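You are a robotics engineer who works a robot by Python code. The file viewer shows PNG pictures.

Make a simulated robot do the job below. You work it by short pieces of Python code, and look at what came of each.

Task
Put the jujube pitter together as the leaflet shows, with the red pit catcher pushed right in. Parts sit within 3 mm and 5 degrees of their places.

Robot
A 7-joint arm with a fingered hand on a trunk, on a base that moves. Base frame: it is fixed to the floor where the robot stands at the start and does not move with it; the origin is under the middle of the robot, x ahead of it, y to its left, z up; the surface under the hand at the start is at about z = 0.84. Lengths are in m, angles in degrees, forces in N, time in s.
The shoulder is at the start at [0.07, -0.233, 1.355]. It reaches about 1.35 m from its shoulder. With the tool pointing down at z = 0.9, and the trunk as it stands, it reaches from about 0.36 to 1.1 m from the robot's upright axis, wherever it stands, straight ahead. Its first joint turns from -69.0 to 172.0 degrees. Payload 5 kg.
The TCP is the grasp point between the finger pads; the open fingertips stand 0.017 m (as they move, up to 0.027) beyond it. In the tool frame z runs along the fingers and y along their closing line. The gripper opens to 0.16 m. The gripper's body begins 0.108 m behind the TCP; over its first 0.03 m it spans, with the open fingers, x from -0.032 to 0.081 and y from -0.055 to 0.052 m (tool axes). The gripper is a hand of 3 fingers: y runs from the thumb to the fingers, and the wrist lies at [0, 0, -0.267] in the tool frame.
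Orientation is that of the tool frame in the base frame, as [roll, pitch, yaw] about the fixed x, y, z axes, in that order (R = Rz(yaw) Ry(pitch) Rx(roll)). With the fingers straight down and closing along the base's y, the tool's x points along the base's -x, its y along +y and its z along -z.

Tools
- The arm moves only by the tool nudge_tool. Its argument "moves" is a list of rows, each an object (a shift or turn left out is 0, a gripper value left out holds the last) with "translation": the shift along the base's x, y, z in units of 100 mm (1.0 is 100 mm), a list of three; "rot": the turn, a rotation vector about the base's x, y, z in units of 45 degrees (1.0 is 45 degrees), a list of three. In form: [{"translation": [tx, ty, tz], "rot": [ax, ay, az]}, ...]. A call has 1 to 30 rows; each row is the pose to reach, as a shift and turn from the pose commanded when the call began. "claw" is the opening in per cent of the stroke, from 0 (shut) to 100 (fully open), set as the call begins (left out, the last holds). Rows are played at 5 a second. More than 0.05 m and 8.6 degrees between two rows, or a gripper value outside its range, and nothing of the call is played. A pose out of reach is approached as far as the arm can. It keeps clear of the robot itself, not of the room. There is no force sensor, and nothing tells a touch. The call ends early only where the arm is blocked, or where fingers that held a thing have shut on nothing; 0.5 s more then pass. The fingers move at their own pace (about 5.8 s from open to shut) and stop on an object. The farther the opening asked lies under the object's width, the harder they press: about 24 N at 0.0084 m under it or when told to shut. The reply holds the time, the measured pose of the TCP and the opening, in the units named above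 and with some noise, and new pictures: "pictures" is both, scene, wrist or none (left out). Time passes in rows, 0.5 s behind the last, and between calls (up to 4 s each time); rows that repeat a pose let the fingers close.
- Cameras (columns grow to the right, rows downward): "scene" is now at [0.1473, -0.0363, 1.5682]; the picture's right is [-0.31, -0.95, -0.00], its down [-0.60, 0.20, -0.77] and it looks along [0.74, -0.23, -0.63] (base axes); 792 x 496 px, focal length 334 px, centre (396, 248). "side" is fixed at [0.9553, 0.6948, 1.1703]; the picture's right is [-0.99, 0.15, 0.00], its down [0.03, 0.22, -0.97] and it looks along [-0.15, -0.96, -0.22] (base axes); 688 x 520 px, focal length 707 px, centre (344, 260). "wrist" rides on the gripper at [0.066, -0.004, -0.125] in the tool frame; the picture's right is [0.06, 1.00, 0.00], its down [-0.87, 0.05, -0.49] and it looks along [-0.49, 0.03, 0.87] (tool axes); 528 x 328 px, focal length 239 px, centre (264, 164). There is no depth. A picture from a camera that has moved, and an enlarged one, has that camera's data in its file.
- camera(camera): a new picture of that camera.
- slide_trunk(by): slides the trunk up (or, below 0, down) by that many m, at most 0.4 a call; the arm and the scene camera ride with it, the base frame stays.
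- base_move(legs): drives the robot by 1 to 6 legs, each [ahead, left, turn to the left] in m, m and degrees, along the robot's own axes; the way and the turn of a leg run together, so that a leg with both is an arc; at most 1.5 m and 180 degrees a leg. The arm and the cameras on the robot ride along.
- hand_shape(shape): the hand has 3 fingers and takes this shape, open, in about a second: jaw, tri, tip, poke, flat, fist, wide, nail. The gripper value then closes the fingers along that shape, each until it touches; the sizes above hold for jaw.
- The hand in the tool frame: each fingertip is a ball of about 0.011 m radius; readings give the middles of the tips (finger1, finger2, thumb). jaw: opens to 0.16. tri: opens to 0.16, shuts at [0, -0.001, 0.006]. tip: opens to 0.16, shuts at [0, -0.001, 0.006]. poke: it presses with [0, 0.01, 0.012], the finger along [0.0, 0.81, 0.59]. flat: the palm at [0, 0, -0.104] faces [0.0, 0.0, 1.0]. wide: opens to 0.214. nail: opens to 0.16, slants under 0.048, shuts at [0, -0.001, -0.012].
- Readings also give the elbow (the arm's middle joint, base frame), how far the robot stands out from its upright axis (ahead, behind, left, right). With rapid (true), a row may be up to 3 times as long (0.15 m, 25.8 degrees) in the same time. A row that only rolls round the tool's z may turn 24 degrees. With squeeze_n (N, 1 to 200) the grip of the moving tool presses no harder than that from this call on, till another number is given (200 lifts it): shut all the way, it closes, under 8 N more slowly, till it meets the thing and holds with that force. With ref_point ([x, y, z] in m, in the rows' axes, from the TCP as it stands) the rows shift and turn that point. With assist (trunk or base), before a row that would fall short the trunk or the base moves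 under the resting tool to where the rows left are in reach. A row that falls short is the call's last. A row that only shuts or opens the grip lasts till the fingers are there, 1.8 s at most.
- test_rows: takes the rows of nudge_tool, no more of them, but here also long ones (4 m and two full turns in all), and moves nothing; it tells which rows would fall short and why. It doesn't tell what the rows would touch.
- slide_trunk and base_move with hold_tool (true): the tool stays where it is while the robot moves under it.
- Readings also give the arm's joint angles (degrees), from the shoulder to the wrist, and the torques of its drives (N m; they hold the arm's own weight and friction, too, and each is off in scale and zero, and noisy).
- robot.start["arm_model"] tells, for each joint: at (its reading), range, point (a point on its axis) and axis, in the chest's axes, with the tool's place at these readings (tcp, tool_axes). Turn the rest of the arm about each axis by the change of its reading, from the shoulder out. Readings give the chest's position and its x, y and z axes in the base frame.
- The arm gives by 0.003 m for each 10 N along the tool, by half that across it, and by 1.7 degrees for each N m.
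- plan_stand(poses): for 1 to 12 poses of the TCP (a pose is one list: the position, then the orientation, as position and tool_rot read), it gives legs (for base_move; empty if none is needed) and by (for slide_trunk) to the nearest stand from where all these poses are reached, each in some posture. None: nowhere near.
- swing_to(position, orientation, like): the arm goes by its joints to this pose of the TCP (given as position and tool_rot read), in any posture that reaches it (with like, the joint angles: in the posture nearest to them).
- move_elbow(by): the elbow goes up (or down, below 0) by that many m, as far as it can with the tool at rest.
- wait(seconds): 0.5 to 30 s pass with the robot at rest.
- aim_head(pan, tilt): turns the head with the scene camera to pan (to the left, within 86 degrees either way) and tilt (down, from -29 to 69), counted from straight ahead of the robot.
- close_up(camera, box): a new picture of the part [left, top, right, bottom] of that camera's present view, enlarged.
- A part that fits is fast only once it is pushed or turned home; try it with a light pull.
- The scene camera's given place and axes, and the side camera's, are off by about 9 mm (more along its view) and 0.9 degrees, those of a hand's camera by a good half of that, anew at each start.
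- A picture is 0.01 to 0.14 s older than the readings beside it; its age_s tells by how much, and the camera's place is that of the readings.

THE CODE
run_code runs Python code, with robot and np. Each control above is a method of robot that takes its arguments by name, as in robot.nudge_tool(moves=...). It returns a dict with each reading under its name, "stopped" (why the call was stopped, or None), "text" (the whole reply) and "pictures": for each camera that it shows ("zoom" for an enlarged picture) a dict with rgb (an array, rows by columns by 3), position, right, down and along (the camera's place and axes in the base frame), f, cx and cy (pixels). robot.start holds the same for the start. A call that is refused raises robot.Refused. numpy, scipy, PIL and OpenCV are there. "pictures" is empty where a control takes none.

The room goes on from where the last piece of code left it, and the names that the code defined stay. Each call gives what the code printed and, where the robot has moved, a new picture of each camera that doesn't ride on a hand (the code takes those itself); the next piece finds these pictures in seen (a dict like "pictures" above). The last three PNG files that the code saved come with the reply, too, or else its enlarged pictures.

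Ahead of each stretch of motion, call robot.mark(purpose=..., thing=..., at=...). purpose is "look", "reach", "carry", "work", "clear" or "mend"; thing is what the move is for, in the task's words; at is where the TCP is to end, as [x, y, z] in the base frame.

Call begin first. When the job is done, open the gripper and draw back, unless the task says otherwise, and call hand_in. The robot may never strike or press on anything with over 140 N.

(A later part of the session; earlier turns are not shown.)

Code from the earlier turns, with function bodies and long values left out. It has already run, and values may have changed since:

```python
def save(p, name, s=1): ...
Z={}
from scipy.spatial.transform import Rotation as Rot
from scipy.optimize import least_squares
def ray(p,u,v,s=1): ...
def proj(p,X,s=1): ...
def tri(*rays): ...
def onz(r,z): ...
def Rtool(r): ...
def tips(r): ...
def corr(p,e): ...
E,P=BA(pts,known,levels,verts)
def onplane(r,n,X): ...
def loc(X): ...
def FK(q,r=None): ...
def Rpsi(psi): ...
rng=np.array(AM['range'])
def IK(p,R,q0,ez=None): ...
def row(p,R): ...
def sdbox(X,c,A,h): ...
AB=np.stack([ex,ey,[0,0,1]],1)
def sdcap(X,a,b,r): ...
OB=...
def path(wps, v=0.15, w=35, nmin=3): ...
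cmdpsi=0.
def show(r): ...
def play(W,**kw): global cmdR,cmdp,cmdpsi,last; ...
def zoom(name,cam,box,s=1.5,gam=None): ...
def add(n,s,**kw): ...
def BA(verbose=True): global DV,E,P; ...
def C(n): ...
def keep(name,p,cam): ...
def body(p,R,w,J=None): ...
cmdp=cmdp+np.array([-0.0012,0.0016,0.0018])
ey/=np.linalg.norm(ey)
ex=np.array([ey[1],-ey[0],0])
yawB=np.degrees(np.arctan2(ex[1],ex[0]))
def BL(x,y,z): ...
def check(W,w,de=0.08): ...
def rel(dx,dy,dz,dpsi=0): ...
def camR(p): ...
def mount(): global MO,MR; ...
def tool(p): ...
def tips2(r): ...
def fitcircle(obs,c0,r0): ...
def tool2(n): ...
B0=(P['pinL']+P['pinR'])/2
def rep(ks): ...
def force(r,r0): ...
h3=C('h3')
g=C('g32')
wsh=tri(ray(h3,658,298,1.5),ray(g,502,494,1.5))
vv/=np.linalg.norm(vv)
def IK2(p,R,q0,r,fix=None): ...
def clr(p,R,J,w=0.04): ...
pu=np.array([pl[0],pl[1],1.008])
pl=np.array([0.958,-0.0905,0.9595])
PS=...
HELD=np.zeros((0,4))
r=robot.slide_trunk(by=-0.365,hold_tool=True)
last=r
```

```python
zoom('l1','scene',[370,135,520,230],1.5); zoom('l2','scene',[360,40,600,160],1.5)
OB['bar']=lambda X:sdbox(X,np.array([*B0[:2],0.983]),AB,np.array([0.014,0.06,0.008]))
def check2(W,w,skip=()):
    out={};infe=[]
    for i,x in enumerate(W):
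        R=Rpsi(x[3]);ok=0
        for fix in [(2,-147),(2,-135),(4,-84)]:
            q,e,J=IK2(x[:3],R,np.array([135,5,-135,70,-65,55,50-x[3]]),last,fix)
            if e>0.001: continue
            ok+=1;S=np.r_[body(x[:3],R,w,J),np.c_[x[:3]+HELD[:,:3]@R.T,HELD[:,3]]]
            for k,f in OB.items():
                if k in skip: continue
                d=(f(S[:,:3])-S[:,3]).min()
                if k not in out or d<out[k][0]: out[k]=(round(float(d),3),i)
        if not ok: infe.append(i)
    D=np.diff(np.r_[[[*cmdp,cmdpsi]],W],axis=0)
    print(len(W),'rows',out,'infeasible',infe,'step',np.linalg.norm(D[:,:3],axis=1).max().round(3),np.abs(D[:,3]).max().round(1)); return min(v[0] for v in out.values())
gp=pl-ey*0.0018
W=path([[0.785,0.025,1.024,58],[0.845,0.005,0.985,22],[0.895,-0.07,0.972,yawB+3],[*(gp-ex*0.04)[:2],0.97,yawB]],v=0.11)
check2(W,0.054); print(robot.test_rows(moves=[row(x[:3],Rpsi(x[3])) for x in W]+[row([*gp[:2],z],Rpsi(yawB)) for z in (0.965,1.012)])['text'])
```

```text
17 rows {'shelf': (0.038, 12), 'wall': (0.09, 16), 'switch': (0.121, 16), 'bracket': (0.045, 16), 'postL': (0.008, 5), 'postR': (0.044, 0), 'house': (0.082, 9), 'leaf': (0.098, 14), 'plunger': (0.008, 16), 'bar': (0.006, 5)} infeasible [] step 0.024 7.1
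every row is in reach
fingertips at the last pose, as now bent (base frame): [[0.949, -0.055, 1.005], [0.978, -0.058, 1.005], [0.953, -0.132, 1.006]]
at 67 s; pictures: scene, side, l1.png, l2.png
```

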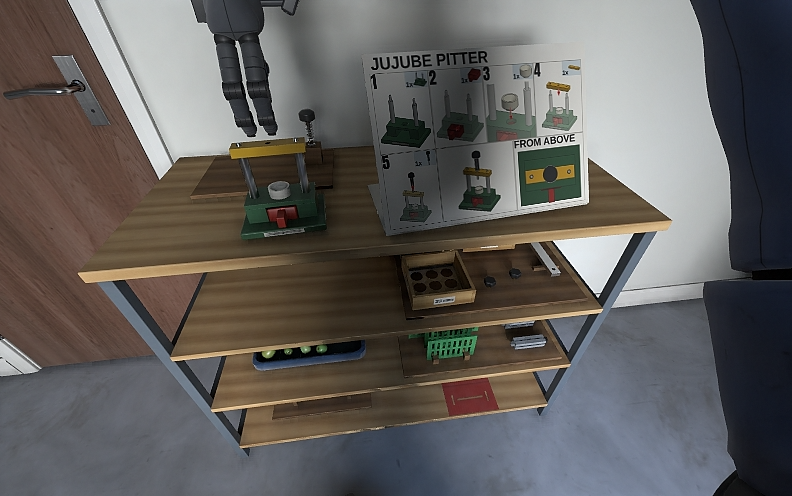

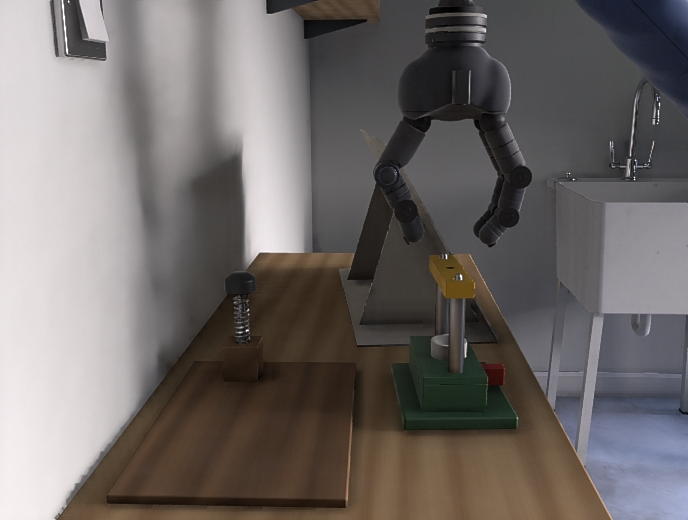

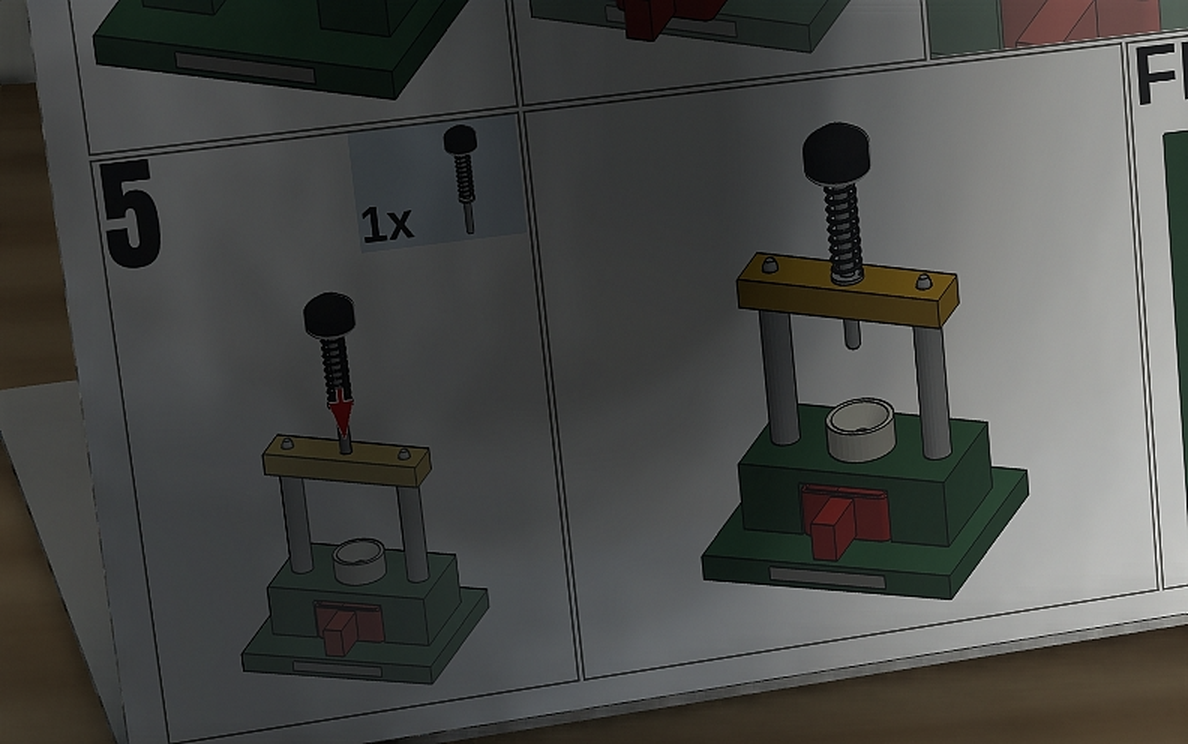

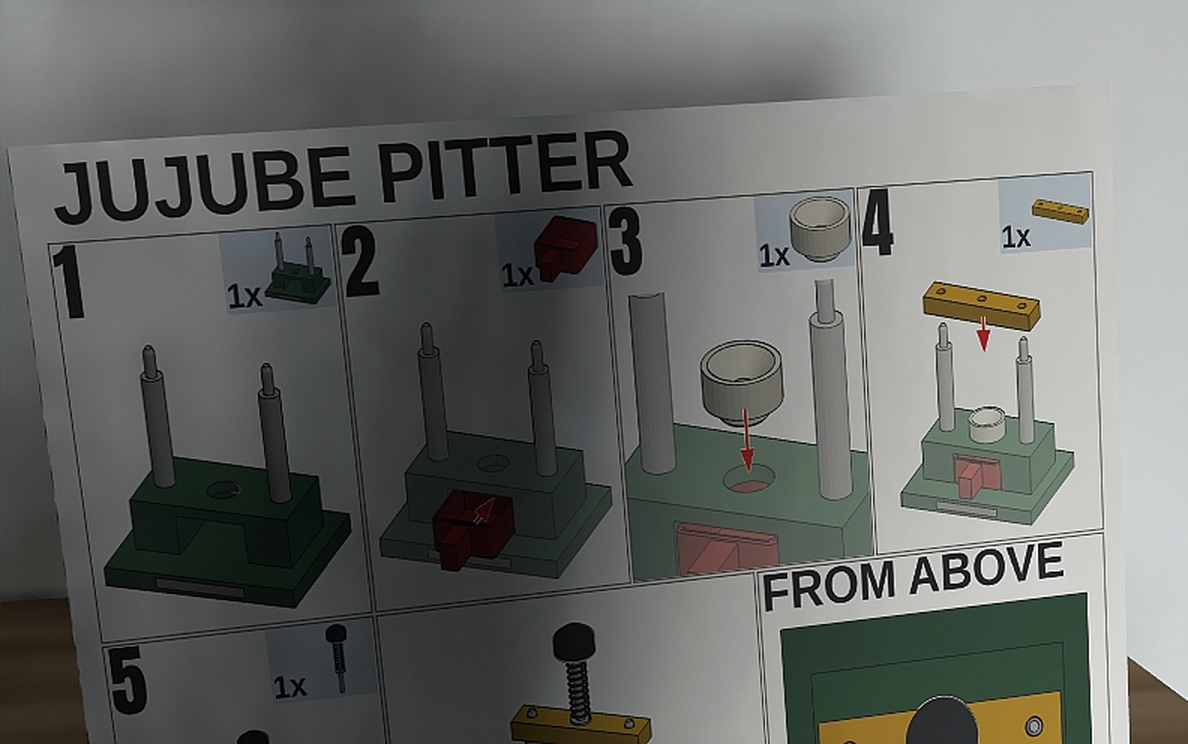

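```python
W=path([[0.80,0.025,1.03,52],[0.85,0.005,0.992,22],[0.897,-0.07,0.972,yawB+3],[*(gp-ex*0.038)[:2],0.968,yawB]],v=0.11)
m=check2(W,0.054)
if m>0.005:
    r=play(W,pictures='wrist'); keep('w17',r['pictures']['wrist'],'wrist'); save(Z['w17'],'w17.png',2.5)
    p_,R_,J=FK(r['joint angles'],r); print(p_,clr(p_,R_,J))
    zoom('g34','side',[190,235,330,390],1.5,0.6); zoom('g35','scene',[250,70,380,170],1.5,0.6)
```

```text
17 rows {'shelf': (0.036, 12), 'wall': (0.088, 16), 'switch': (0.12, 16), 'bracket': (0.046, 16), 'postL': (0.018, 4), 'postR': (0.044, 0), 'house': (0.09, 9), 'leaf': (0.098, 0), 'plunger': (0.007, 16), 'bar': (0.02, 6)} infeasible [] step 0.024 7.2
{'stopped': None, 't': 70.8, 'position': [0.9209, -0.09, 0.9661], 'tool_rot': [179.8, 0.0, 172.4], 'width': 0.0544, 'fingertips': [[0.0152, 0.0374, 0.0064], [-0.0153, 0.0387, 0.006], [0.0002, -0.0392, 0.0042]], 'joint angles': [130.3, 8.4, -132.2, 67.0, -75.5, 49.5, 57.3], 'joint torques': [53.92, 0.13, 8.92, -10.66, -0.16, -0.44, -1.11], 'elbow': [0.512, -0.2853, 1.3362], 'chest position': [0.0056, -0.0027, 0.9939]}
err mm [ 0.8 -2.7 -1.9] deg [ 0.2  -0.03 -0.01]
[ 0.9152 -0.0834  0.9704] {'shelf': 0.045, 'bracket': 0.052, 'leaf': 0.1, 'wall': 0.095, 'switch': 0.123}
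at 71 s; pictures: scene, side, w17.png, g34.png, g35.png
```

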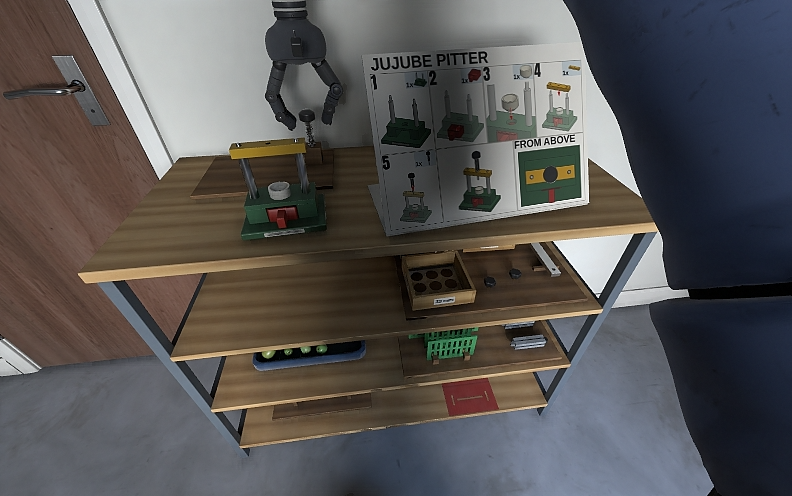

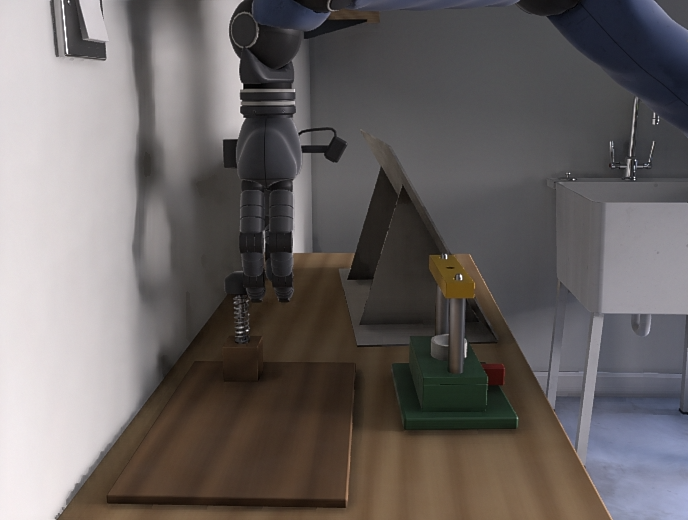

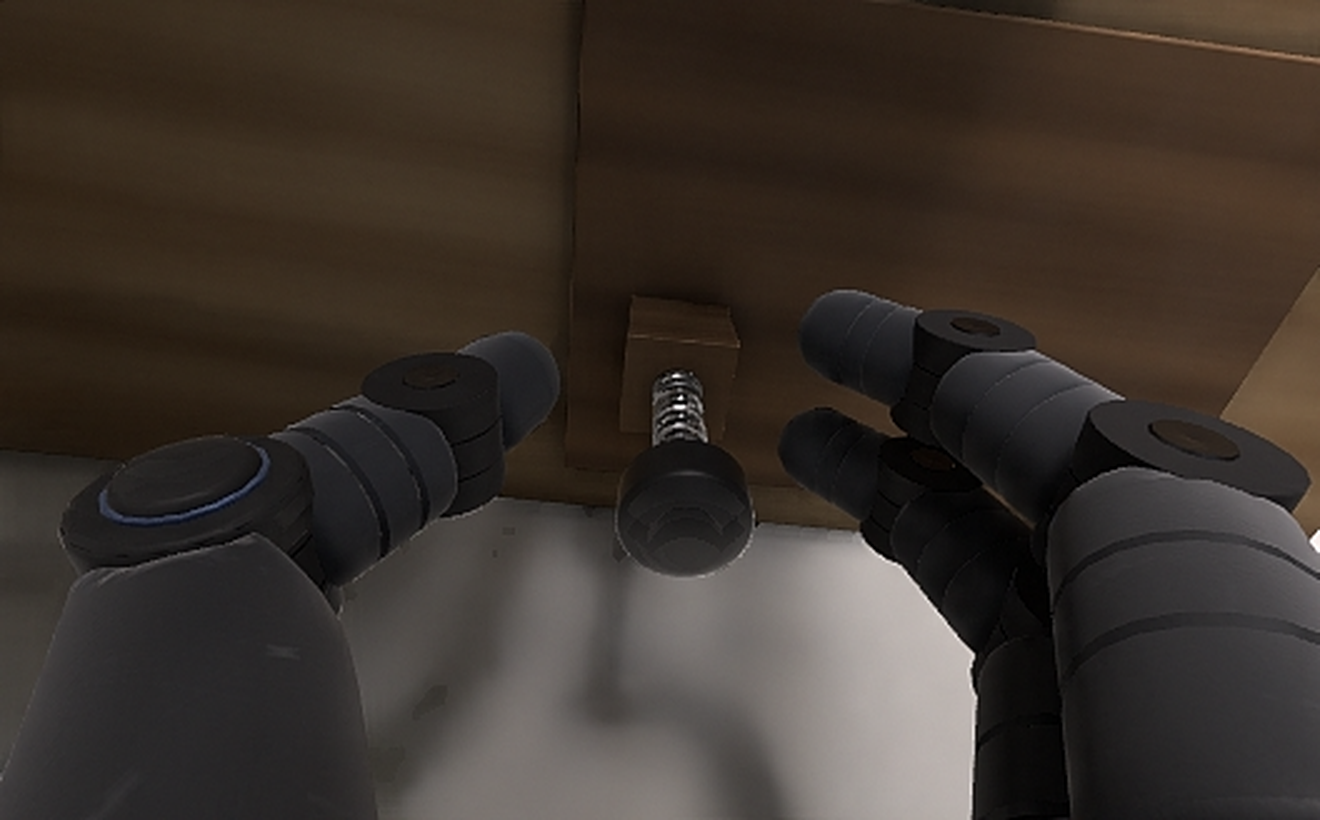

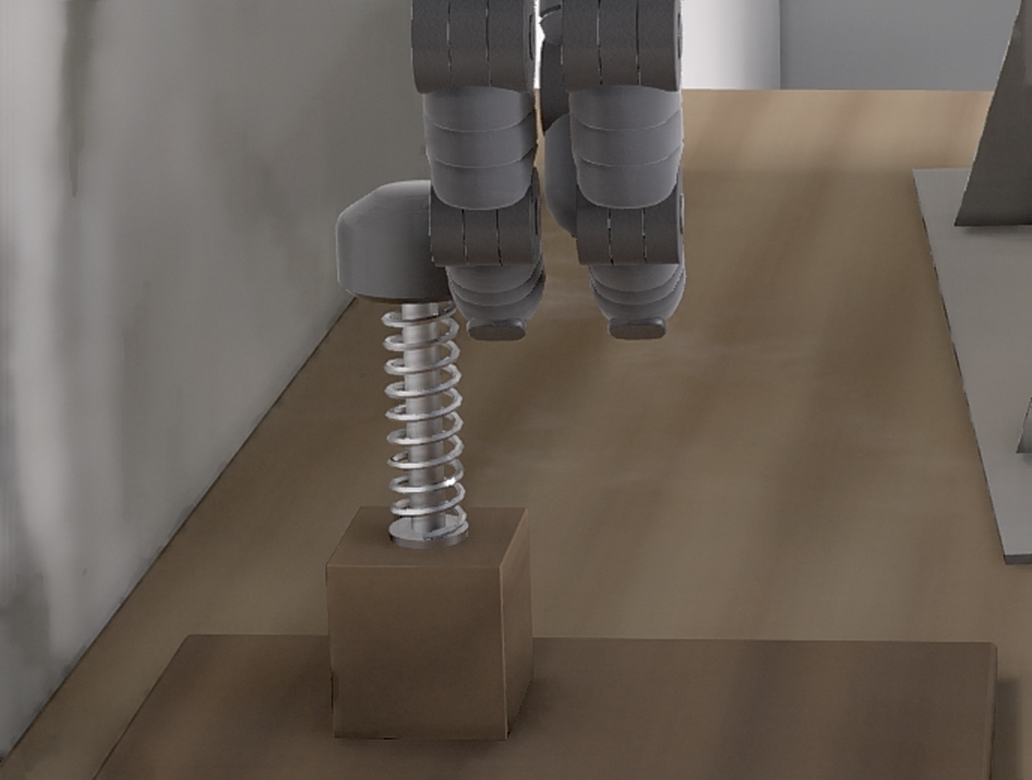

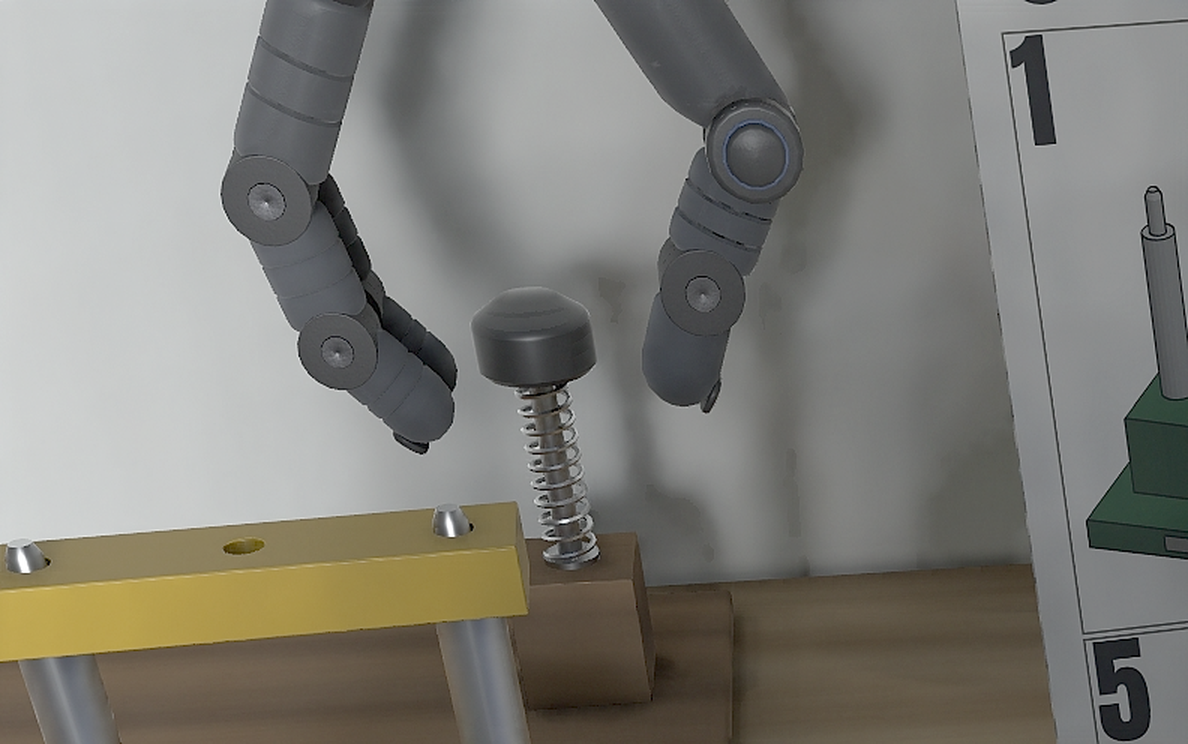

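```python
add('w17',2.5,blkNL=(739,347),blkNR=(627,334),knob=(684.5,508))
add('g35',1.5,knob=(534,343),pinL=(20,542),pinR=(447,507),blkNR=(635,578),barH=(243.5,546))
add('g32',1.5,knob=(489.5,172),blkNL=(586,534),blkNR=(614,467)); add('h3',1.5,knob=(625,120)); add('g31',1.5,barH=(476,328))
BA(False); B0=(P['pinL']+P['pinR'])/2; mount(); rep(['knob','blkNL','blkNR','barH','pinL','pinR'])
p,R=tool2('w17'); t=R.T@(P['knob']-p); print(p,P['knob'],t)
d=R@(t-np.array([0,0.002,0.0055])); print(d)
if np.linalg.norm(d-0.037*ex)<0.006:
    r=play(path([[*(cmdp+d),cmdpsi]],v=0.045))
    r=play([rel(0,0,0)]*3,claw=0,squeeze_n=10,pictures='wrist'); keep('w18',r['pictures']['wrist'],'wrist'); save(Z['w18'],'w18.png',2)
    p_,R_,J=FK(r['joint angles'],r); print(p_,clr(p_,R_,J))
    zoom('g36','side',[190,235,330,390],1.5,0.6); zoom('g37','scene',[250,70,380,170],1.5,0.6)
```

```text
mount [ 0.0663 -0.0045 -0.1248] [0.0009 0.001  0.0008]
knob [ 0.2293 -0.0566  0.9597] [0.3, 0.1, 0.1, 0.1]
blkNL [ 0.2109 -0.0359  0.8915] [0.2, 0.4, 0.2, 0.3]
blkNR [ 0.2086 -0.0756  0.8914] [0.5, 0.3, 0.2, 0.6, 0.3]
barH [ 0.0001 -0.0002  0.991 ] [0.1, 0.1]
pinL [-0.      0.0459  0.9958] [0.2, 0.3, 0.0, 0.2, 0.3, 0.3]
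pinR [ 0.     -0.0459  0.9958] [0.1, 0.2, 0.2, 0.2, 0.6, 0.2]
[ 0.9213 -0.0897  0.9663] [ 0.9582 -0.0903  0.9597] [-0.0367  0.0042  0.0067]
[ 0.0366 -0.0026 -0.0012]
{'stopped': None, 't': 72.5, 'position': [0.9568, -0.0922, 0.9651], 'tool_rot': [179.8, 0.0, 172.5], 'width': 0.0544, 'fingertips': [[0.0152, 0.0374, 0.0064], [-0.0153, 0.0387, 0.006], [0.0002, -0.0392, 0.0042]], 'joint angles': [128.1, 4.5, -136.5, 58.3, -76.5, 53.6, 51.7], 'joint torques': [55.4, 1.32, 6.84, -11.16, -0.17, -0.42, -1.08], 'elbow': [0.5295, -0.2502, 1.3205], 'chest position': [0.0059, -0.0025, 0.9939]}
err mm [ 0.1 -2.3 -1.7] deg [ 0.2  -0.03  0.09]
{'stopped': None, 't': 74.7, 'position': [0.9566, -0.0922, 0.9648], 'tool_rot': [179.8, 0.0, 172.5], 'width': 0.0272, 'fingertips': [[0.0145, 0.0232, 0.0063], [-0.015, 0.0249, 0.006], [0.0003, -0.0238, 0.0043]], 'joint angles': [128.1, 4.6, -136.4, 58.4, -76.4, 53.4, 51.8], 'joint torques': [55.86, 1.87, 6.93, -11.43, -0.25, -0.43, -1.12], 'elbow': [0.5282, -0.2523, 1.3214], 'chest position': [0.0058, -0.0026, 0.9939]}
err mm [-0.1 -2.3 -2. ] deg [ 0.2  -0.03  0.09]
[ 0.9512 -0.088   0.9692] {'shelf': 0.05, 'bracket': 0.052, 'leaf': 0.118, 'wall': 0.059, 'switch': 0.097}
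at 75 s; pictures: scene, side, w18.png, g36.png, g37.png
```

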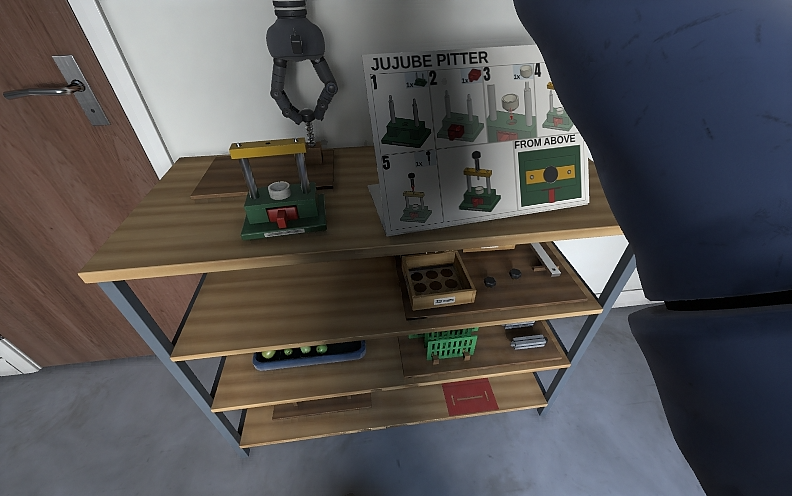

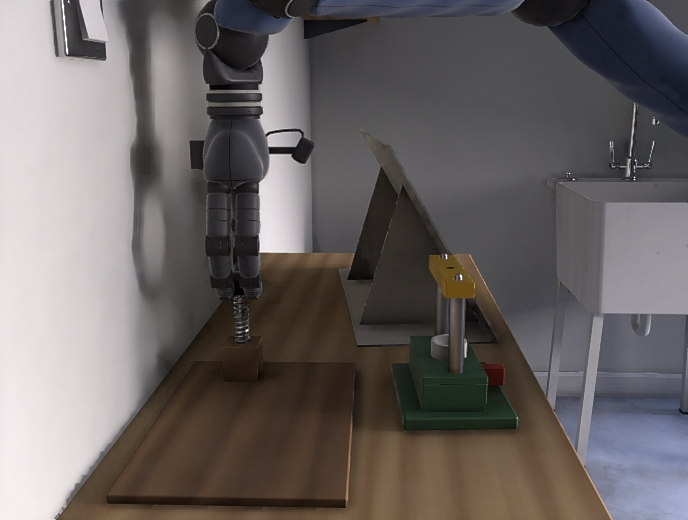

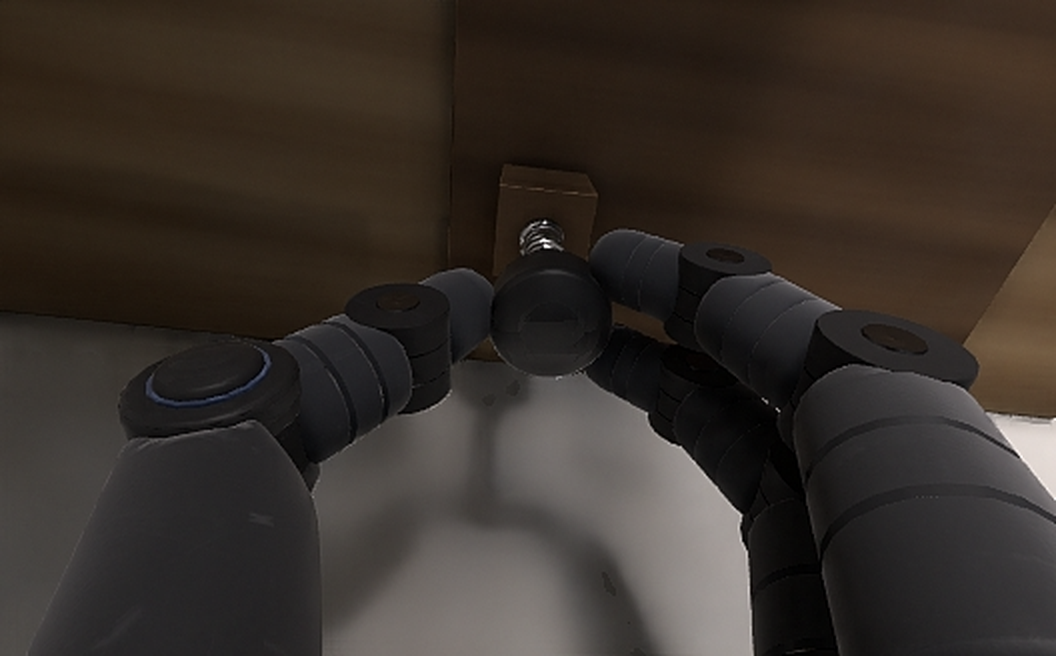

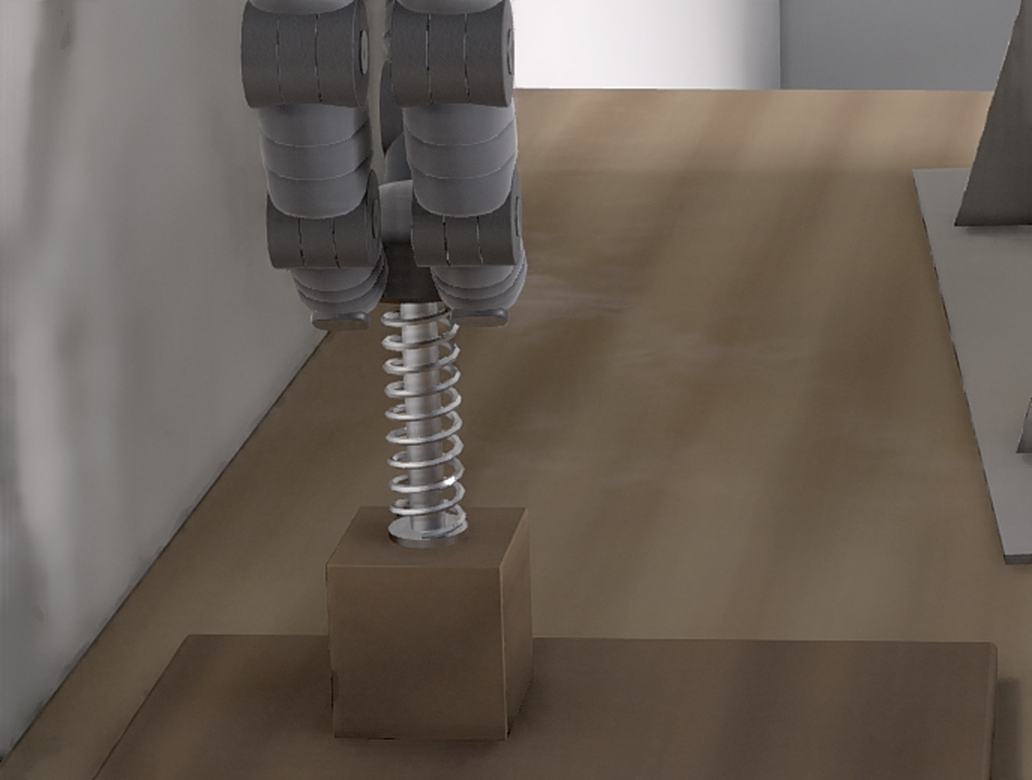

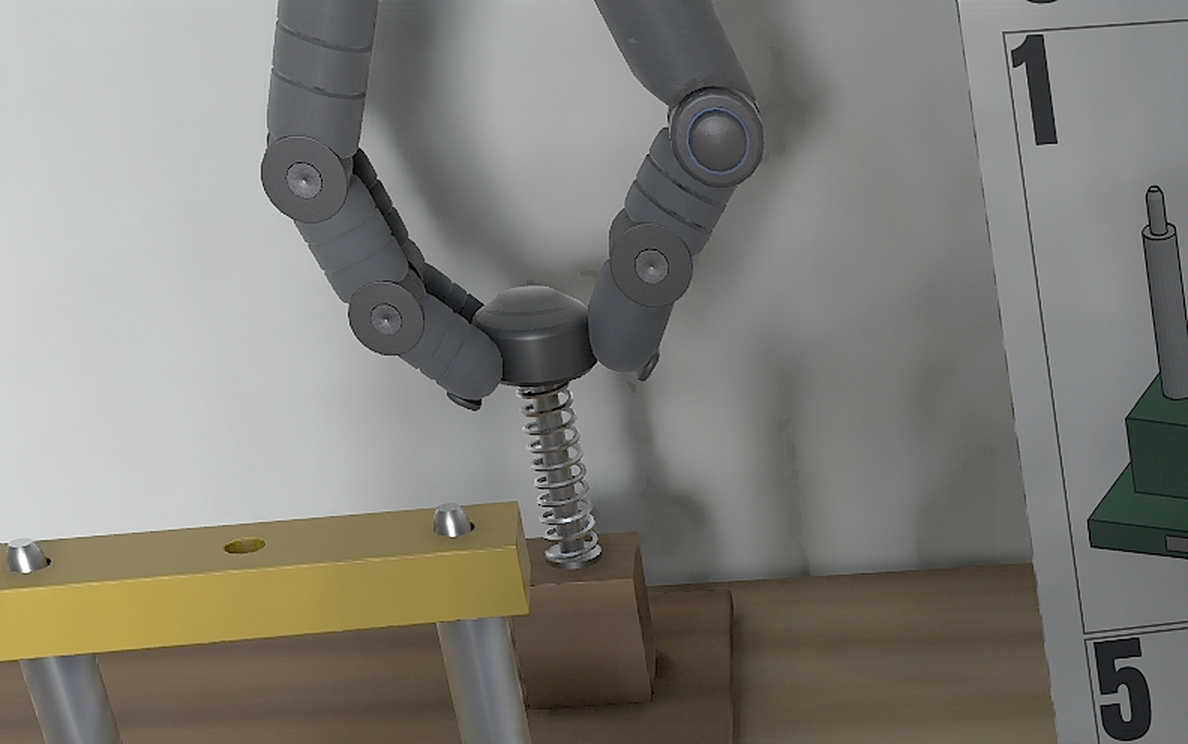

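```python
W=path([rel(0,0,0.047)],v=0.035)
tr=robot.test_rows(moves=[row(x[:3],Rpsi(x[3])) for x in W])['text']; print(tr)
if tr.startswith('every row'):
    robot.mark(purpose='carry',thing='plunger',at=BL(0,-0.002,1.065).tolist())
    r=play(W,pictures='wrist'); keep('w19',r['pictures']['wrist'],'wrist'); save(Z['w19'],'w19.png',2)
    p_,R_,J=FK(r['joint angles'],r); print(p_,clr(p_,R_,J))
    zoom('g38','side',[190,215,330,370],1.5,0.6); zoom('g39','scene',[250,70,380,170],1.5,0.6)
```

```text
every row is in reach
fingertips at the last pose, as now bent (base frame): [[0.946, -0.066, 1.007], [0.976, -0.068, 1.007], [0.954, -0.115, 1.009]]
{'stopped': None, 't': 76.8, 'position': [0.957, -0.0922, 1.0126], 'tool_rot': [179.8, 0.0, 172.5], 'width': 0.0272, 'fingertips': [[0.0145, 0.0232, 0.0063], [-0.015, 0.0249, 0.006], [0.0003, -0.0238, 0.0043]], 'joint angles': [131.7, 0.4, -144.7, 55.2, -73.9, 63.0, 50.2], 'joint torques': [55.25, 3.23, 4.35, -12.82, -0.34, -0.43, -1.14], 'elbow': [0.5097, -0.2162, 1.347], 'chest position': [0.0058, -0.0024, 0.9937]}
err mm [ 0.3 -2.3 -1.2] deg [ 0.2  -0.03  0.09]
[ 0.9518 -0.0855  1.0179] {'shelf': 0.018, 'bracket': 0.04, 'leaf': 0.13, 'wall': 0.059, 'switch': 0.093}
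at 77 s; pictures: scene, side, w19.png, g38.png, g39.png
```

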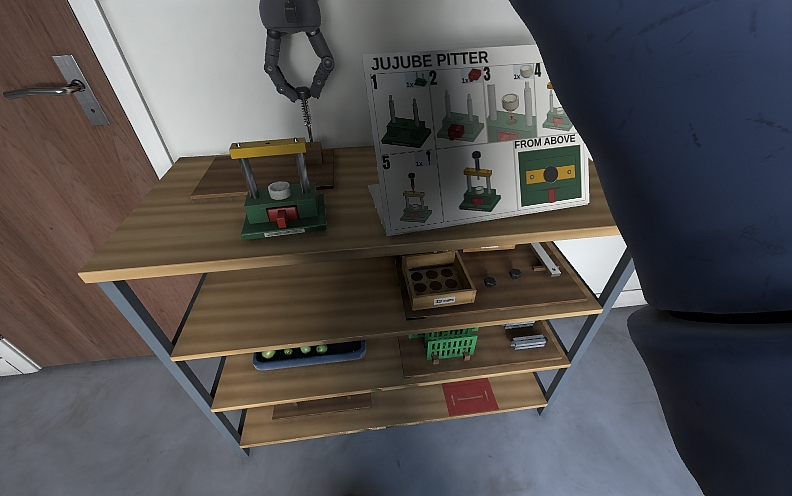

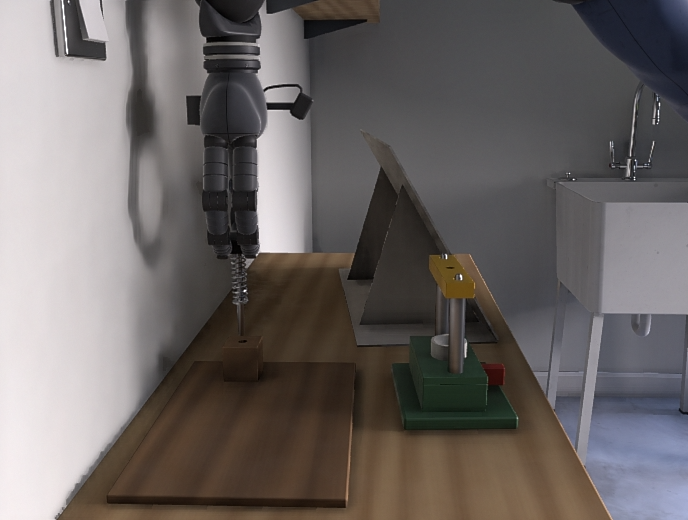

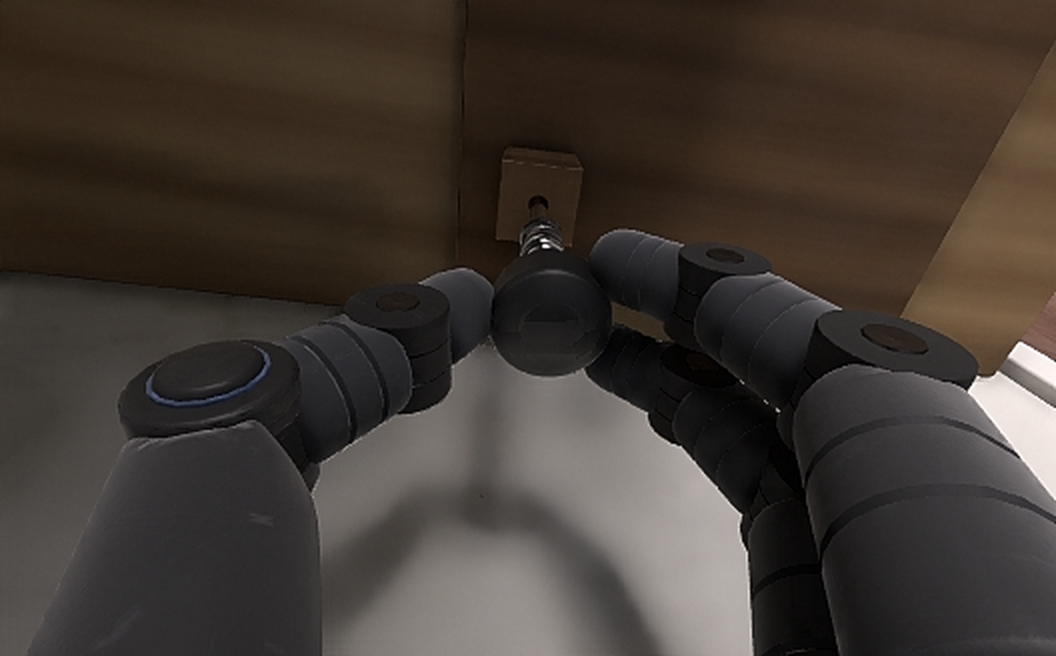

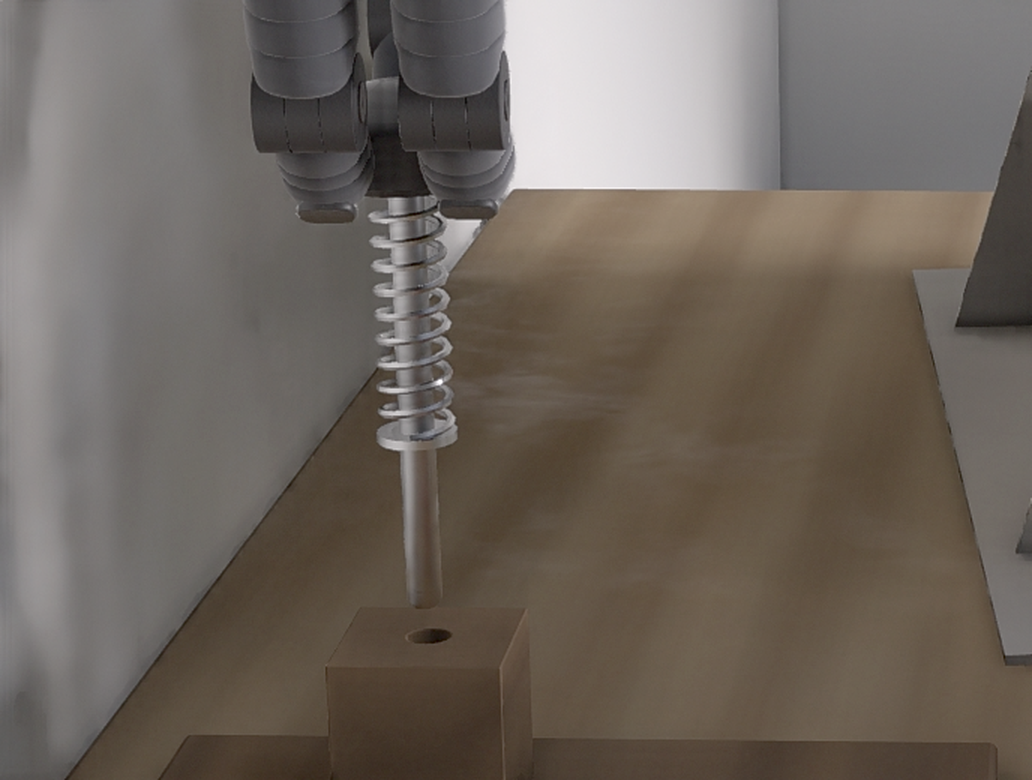

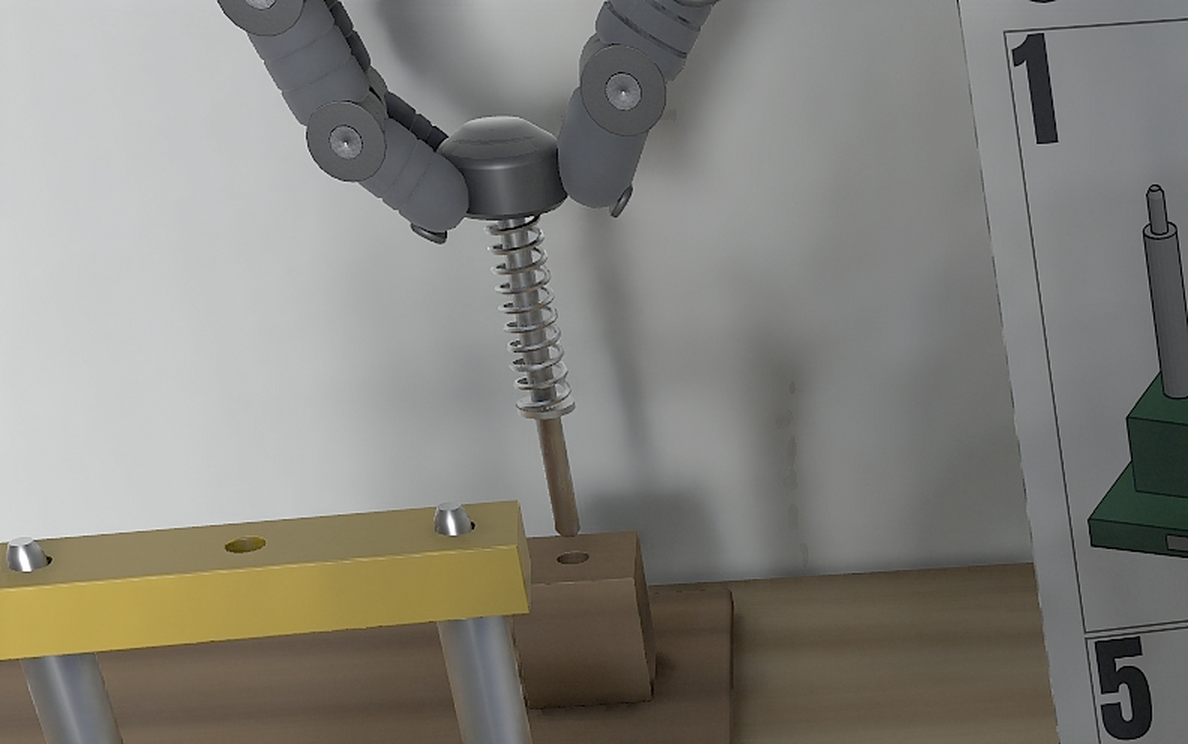

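```python
tip=tri(ray(C('g38'),425,604,1.5),ray(C('g39'),568,533,1.5)); print(tip, tri(ray(C('g38'),428.5,635.5,1.5),ray(C('g39'),572,558,1.5)))
off=cmdp-tip[0]; tg=P['barH']+off+[0,0,0.007]; print(tg)
HELD=np.array([[0,0.002,z,0.004] for z in np.linspace(0.075,0.11,5)]+[[0,0.002,z,0.009] for z in np.linspace(0.02,0.07,5)])
W=path([[0.928,0.0,1.009,yawB],[0.87,0.06,1.022,yawB],[0.80,0.06,1.105,yawB],[0.757,0.018,1.127,yawB],[*tg,yawB]],v=0.12)
m=check2(W,0.028,skip=('plunger',)); tr=robot.test_rows(moves=[row(x[:3],Rpsi(x[3])) for x in W])['text']; print(tr)
if m>0.004 and tr.startswith('every row'):
    r=play(W,pictures='wrist'); keep('w20',r['pictures']['wrist'],'wrist')
    zoom('g40','wrist',[220,70,320,140],2,0.6)
    zoom('g41','side',[385,170,515,310],1.5,0.6); zoom('g42','scene',[200,70,330,170],1.5,0.6)
```

```text
(array([ 0.9588, -0.0902,  0.8994]), [np.float64(7.694358435216232e-05), np.float64(7.69435843521598e-05)]) (array([ 0.9582, -0.0901,  0.8916]), [np.float64(0.0002803104006617598), np.float64(0.0002803104006618295)])
[ 0.7364 -0.0038  1.1124]
19 rows {'shelf': (0.021, 0), 'wall': (0.054, 0), 'switch': (0.075, 2), 'bracket': (0.04, 0), 'postL': (0.025, 15), 'postR': (0.038, 18), 'house': (0.076, 10), 'leaf': (0.117, 18), 'bar': (0.007, 18)} infeasible [] step 0.027 0.0
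every row is in reach
fingertips at the last pose, as now bent (base frame): [[0.725, 0.02, 1.105], [0.755, 0.018, 1.105], [0.734, -0.029, 1.107]]
{'stopped': None, 't': 81.0, 'position': [0.7371, -0.0045, 1.1112], 'tool_rot': [179.8, 0.1, 172.5], 'width': 0.0269, 'fingertips': [[0.0145, 0.0232, 0.0063], [-0.015, 0.0249, 0.006], [0.0003, -0.0238, 0.0043]], 'joint angles': [148.4, 9.2, -126.4, 86.1, -73.7, 58.2, 73.7], 'joint torques': [40.6, 2.53, 7.64, -12.74, -0.31, -0.31, -1.14], 'elbow': [0.3797, -0.2963, 1.4586], 'chest position': [0.003, -0.0036, 0.993]}
err mm [ 0.7 -0.7 -1.2] deg [ 0.19 -0.13  0.09]
at 81 s; pictures: scene, side, g40.png, g41.png, g42.png
```

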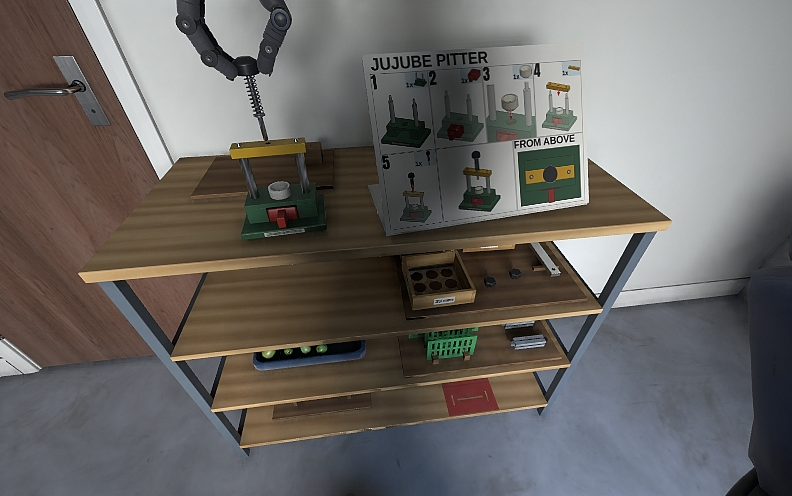

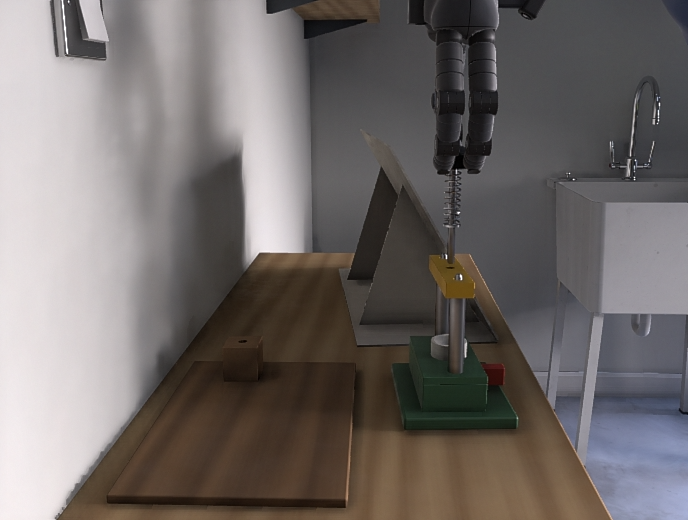

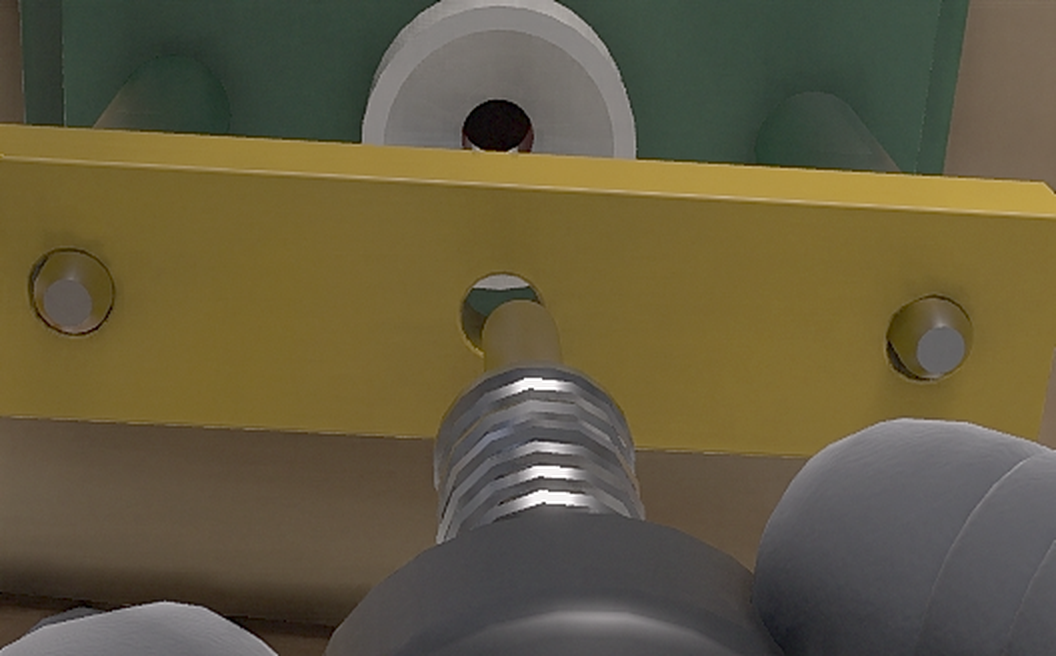

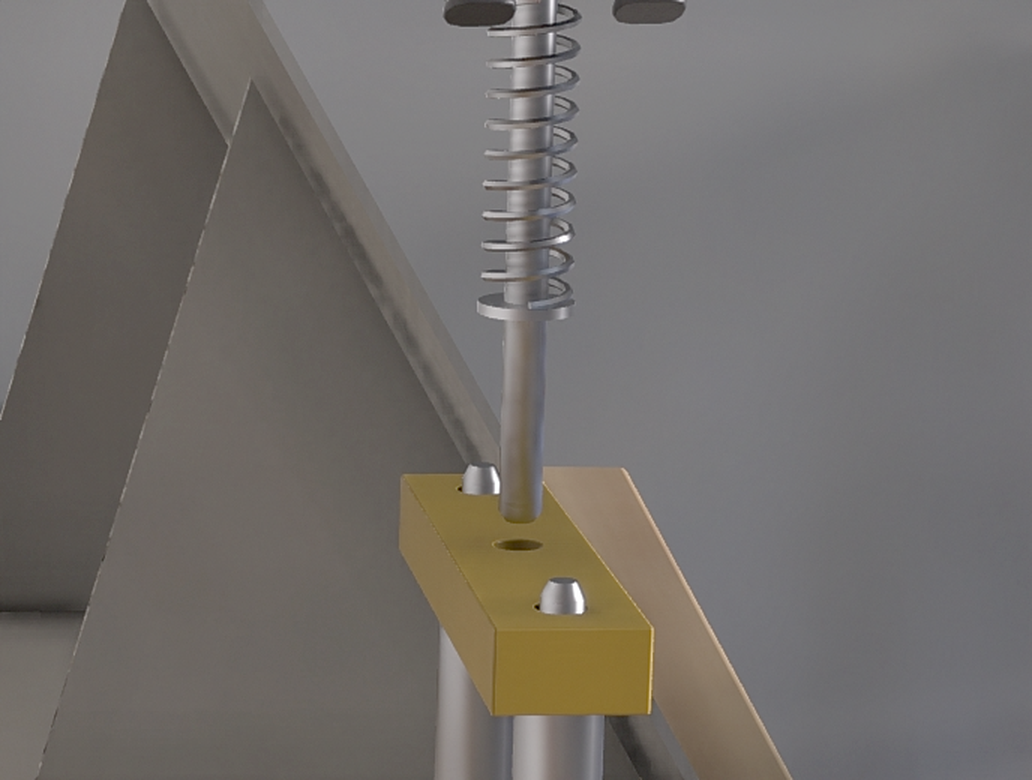

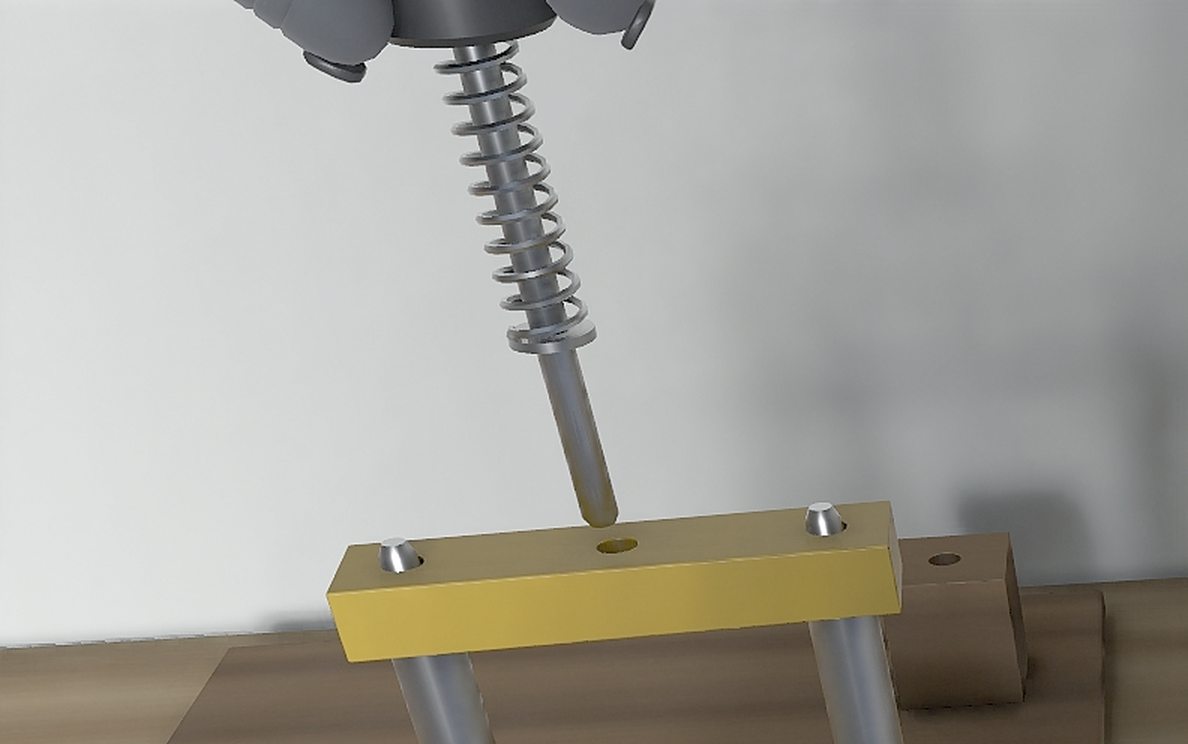

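```python
a=C('g41');b=C('g42');w=C('g40')
hole=tri(ray(a,518,545,1.5),ray(b,617,545.5,1.5))[0]; tp=tri(ray(a,521,519,1.5),ray(b,602,523,1.5))[0]; t2=tri(ray(a,521,510,1.5),ray(b,599.5,514,1.5))[0]
ws=tri(ray(a,526,307,1.5),ray(b,552,336,1.5))[0]
print(loc(hole),loc(tp),loc(t2),loc(ws))
print(loc(onz(ray(w,503,315,2),hole[2])),loc(onz(ray(w,520.5,337,2),t2[2])))
d=loc(hole)-loc(t2); print(d)
r0=last
if np.abs(d[:2]).max()<0.003:
    W=path([rel(d[0],d[1],-0.0015),rel(d[0],d[1],-0.014)],v=0.011)
    r=play(W,pictures='wrist'); print(force(r,r0))
    zoom('g43','side',[385,170,515,310],1.5,0.6); zoom('g44','scene',[200,70,330,170],1.5,0.6)
```

```text
[ 0.     -0.0002  0.9909] [-0.0001  0.0017  0.9963] [0.     0.0018 0.9982] [0.0002 0.0019 1.037 ]
[ 0.0005 -0.0007  0.9909] [0.0007 0.0011 0.9982]
[ 0.     -0.002  -0.0073]
{'stopped': None, 't': 83.0, 'position': [0.7349, -0.0066, 1.0995], 'tool_rot': [179.5, 0.1, 172.5], 'width': 0.0273, 'fingertips': [[0.0145, 0.0232, 0.0063], [-0.015, 0.0249, 0.006], [0.0003, -0.0238, 0.0043]], 'joint angles': [147.7, 10.3, -125.6, 87.4, -73.2, 56.8, 74.8], 'joint torques': [36.02, 1.27, 6.05, -9.17, -0.35, -0.36, -1.18], 'elbow': [0.3869, -0.3037, 1.4525], 'chest position': [0.0026, -0.0036, 0.993]}
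err mm [-1.2 -0.8  1.1] deg [ 0.48 -0.16  0.09]
[0.3 0.1 8.2]
at 83 s; pictures: scene, side, g43.png, g44.png
```

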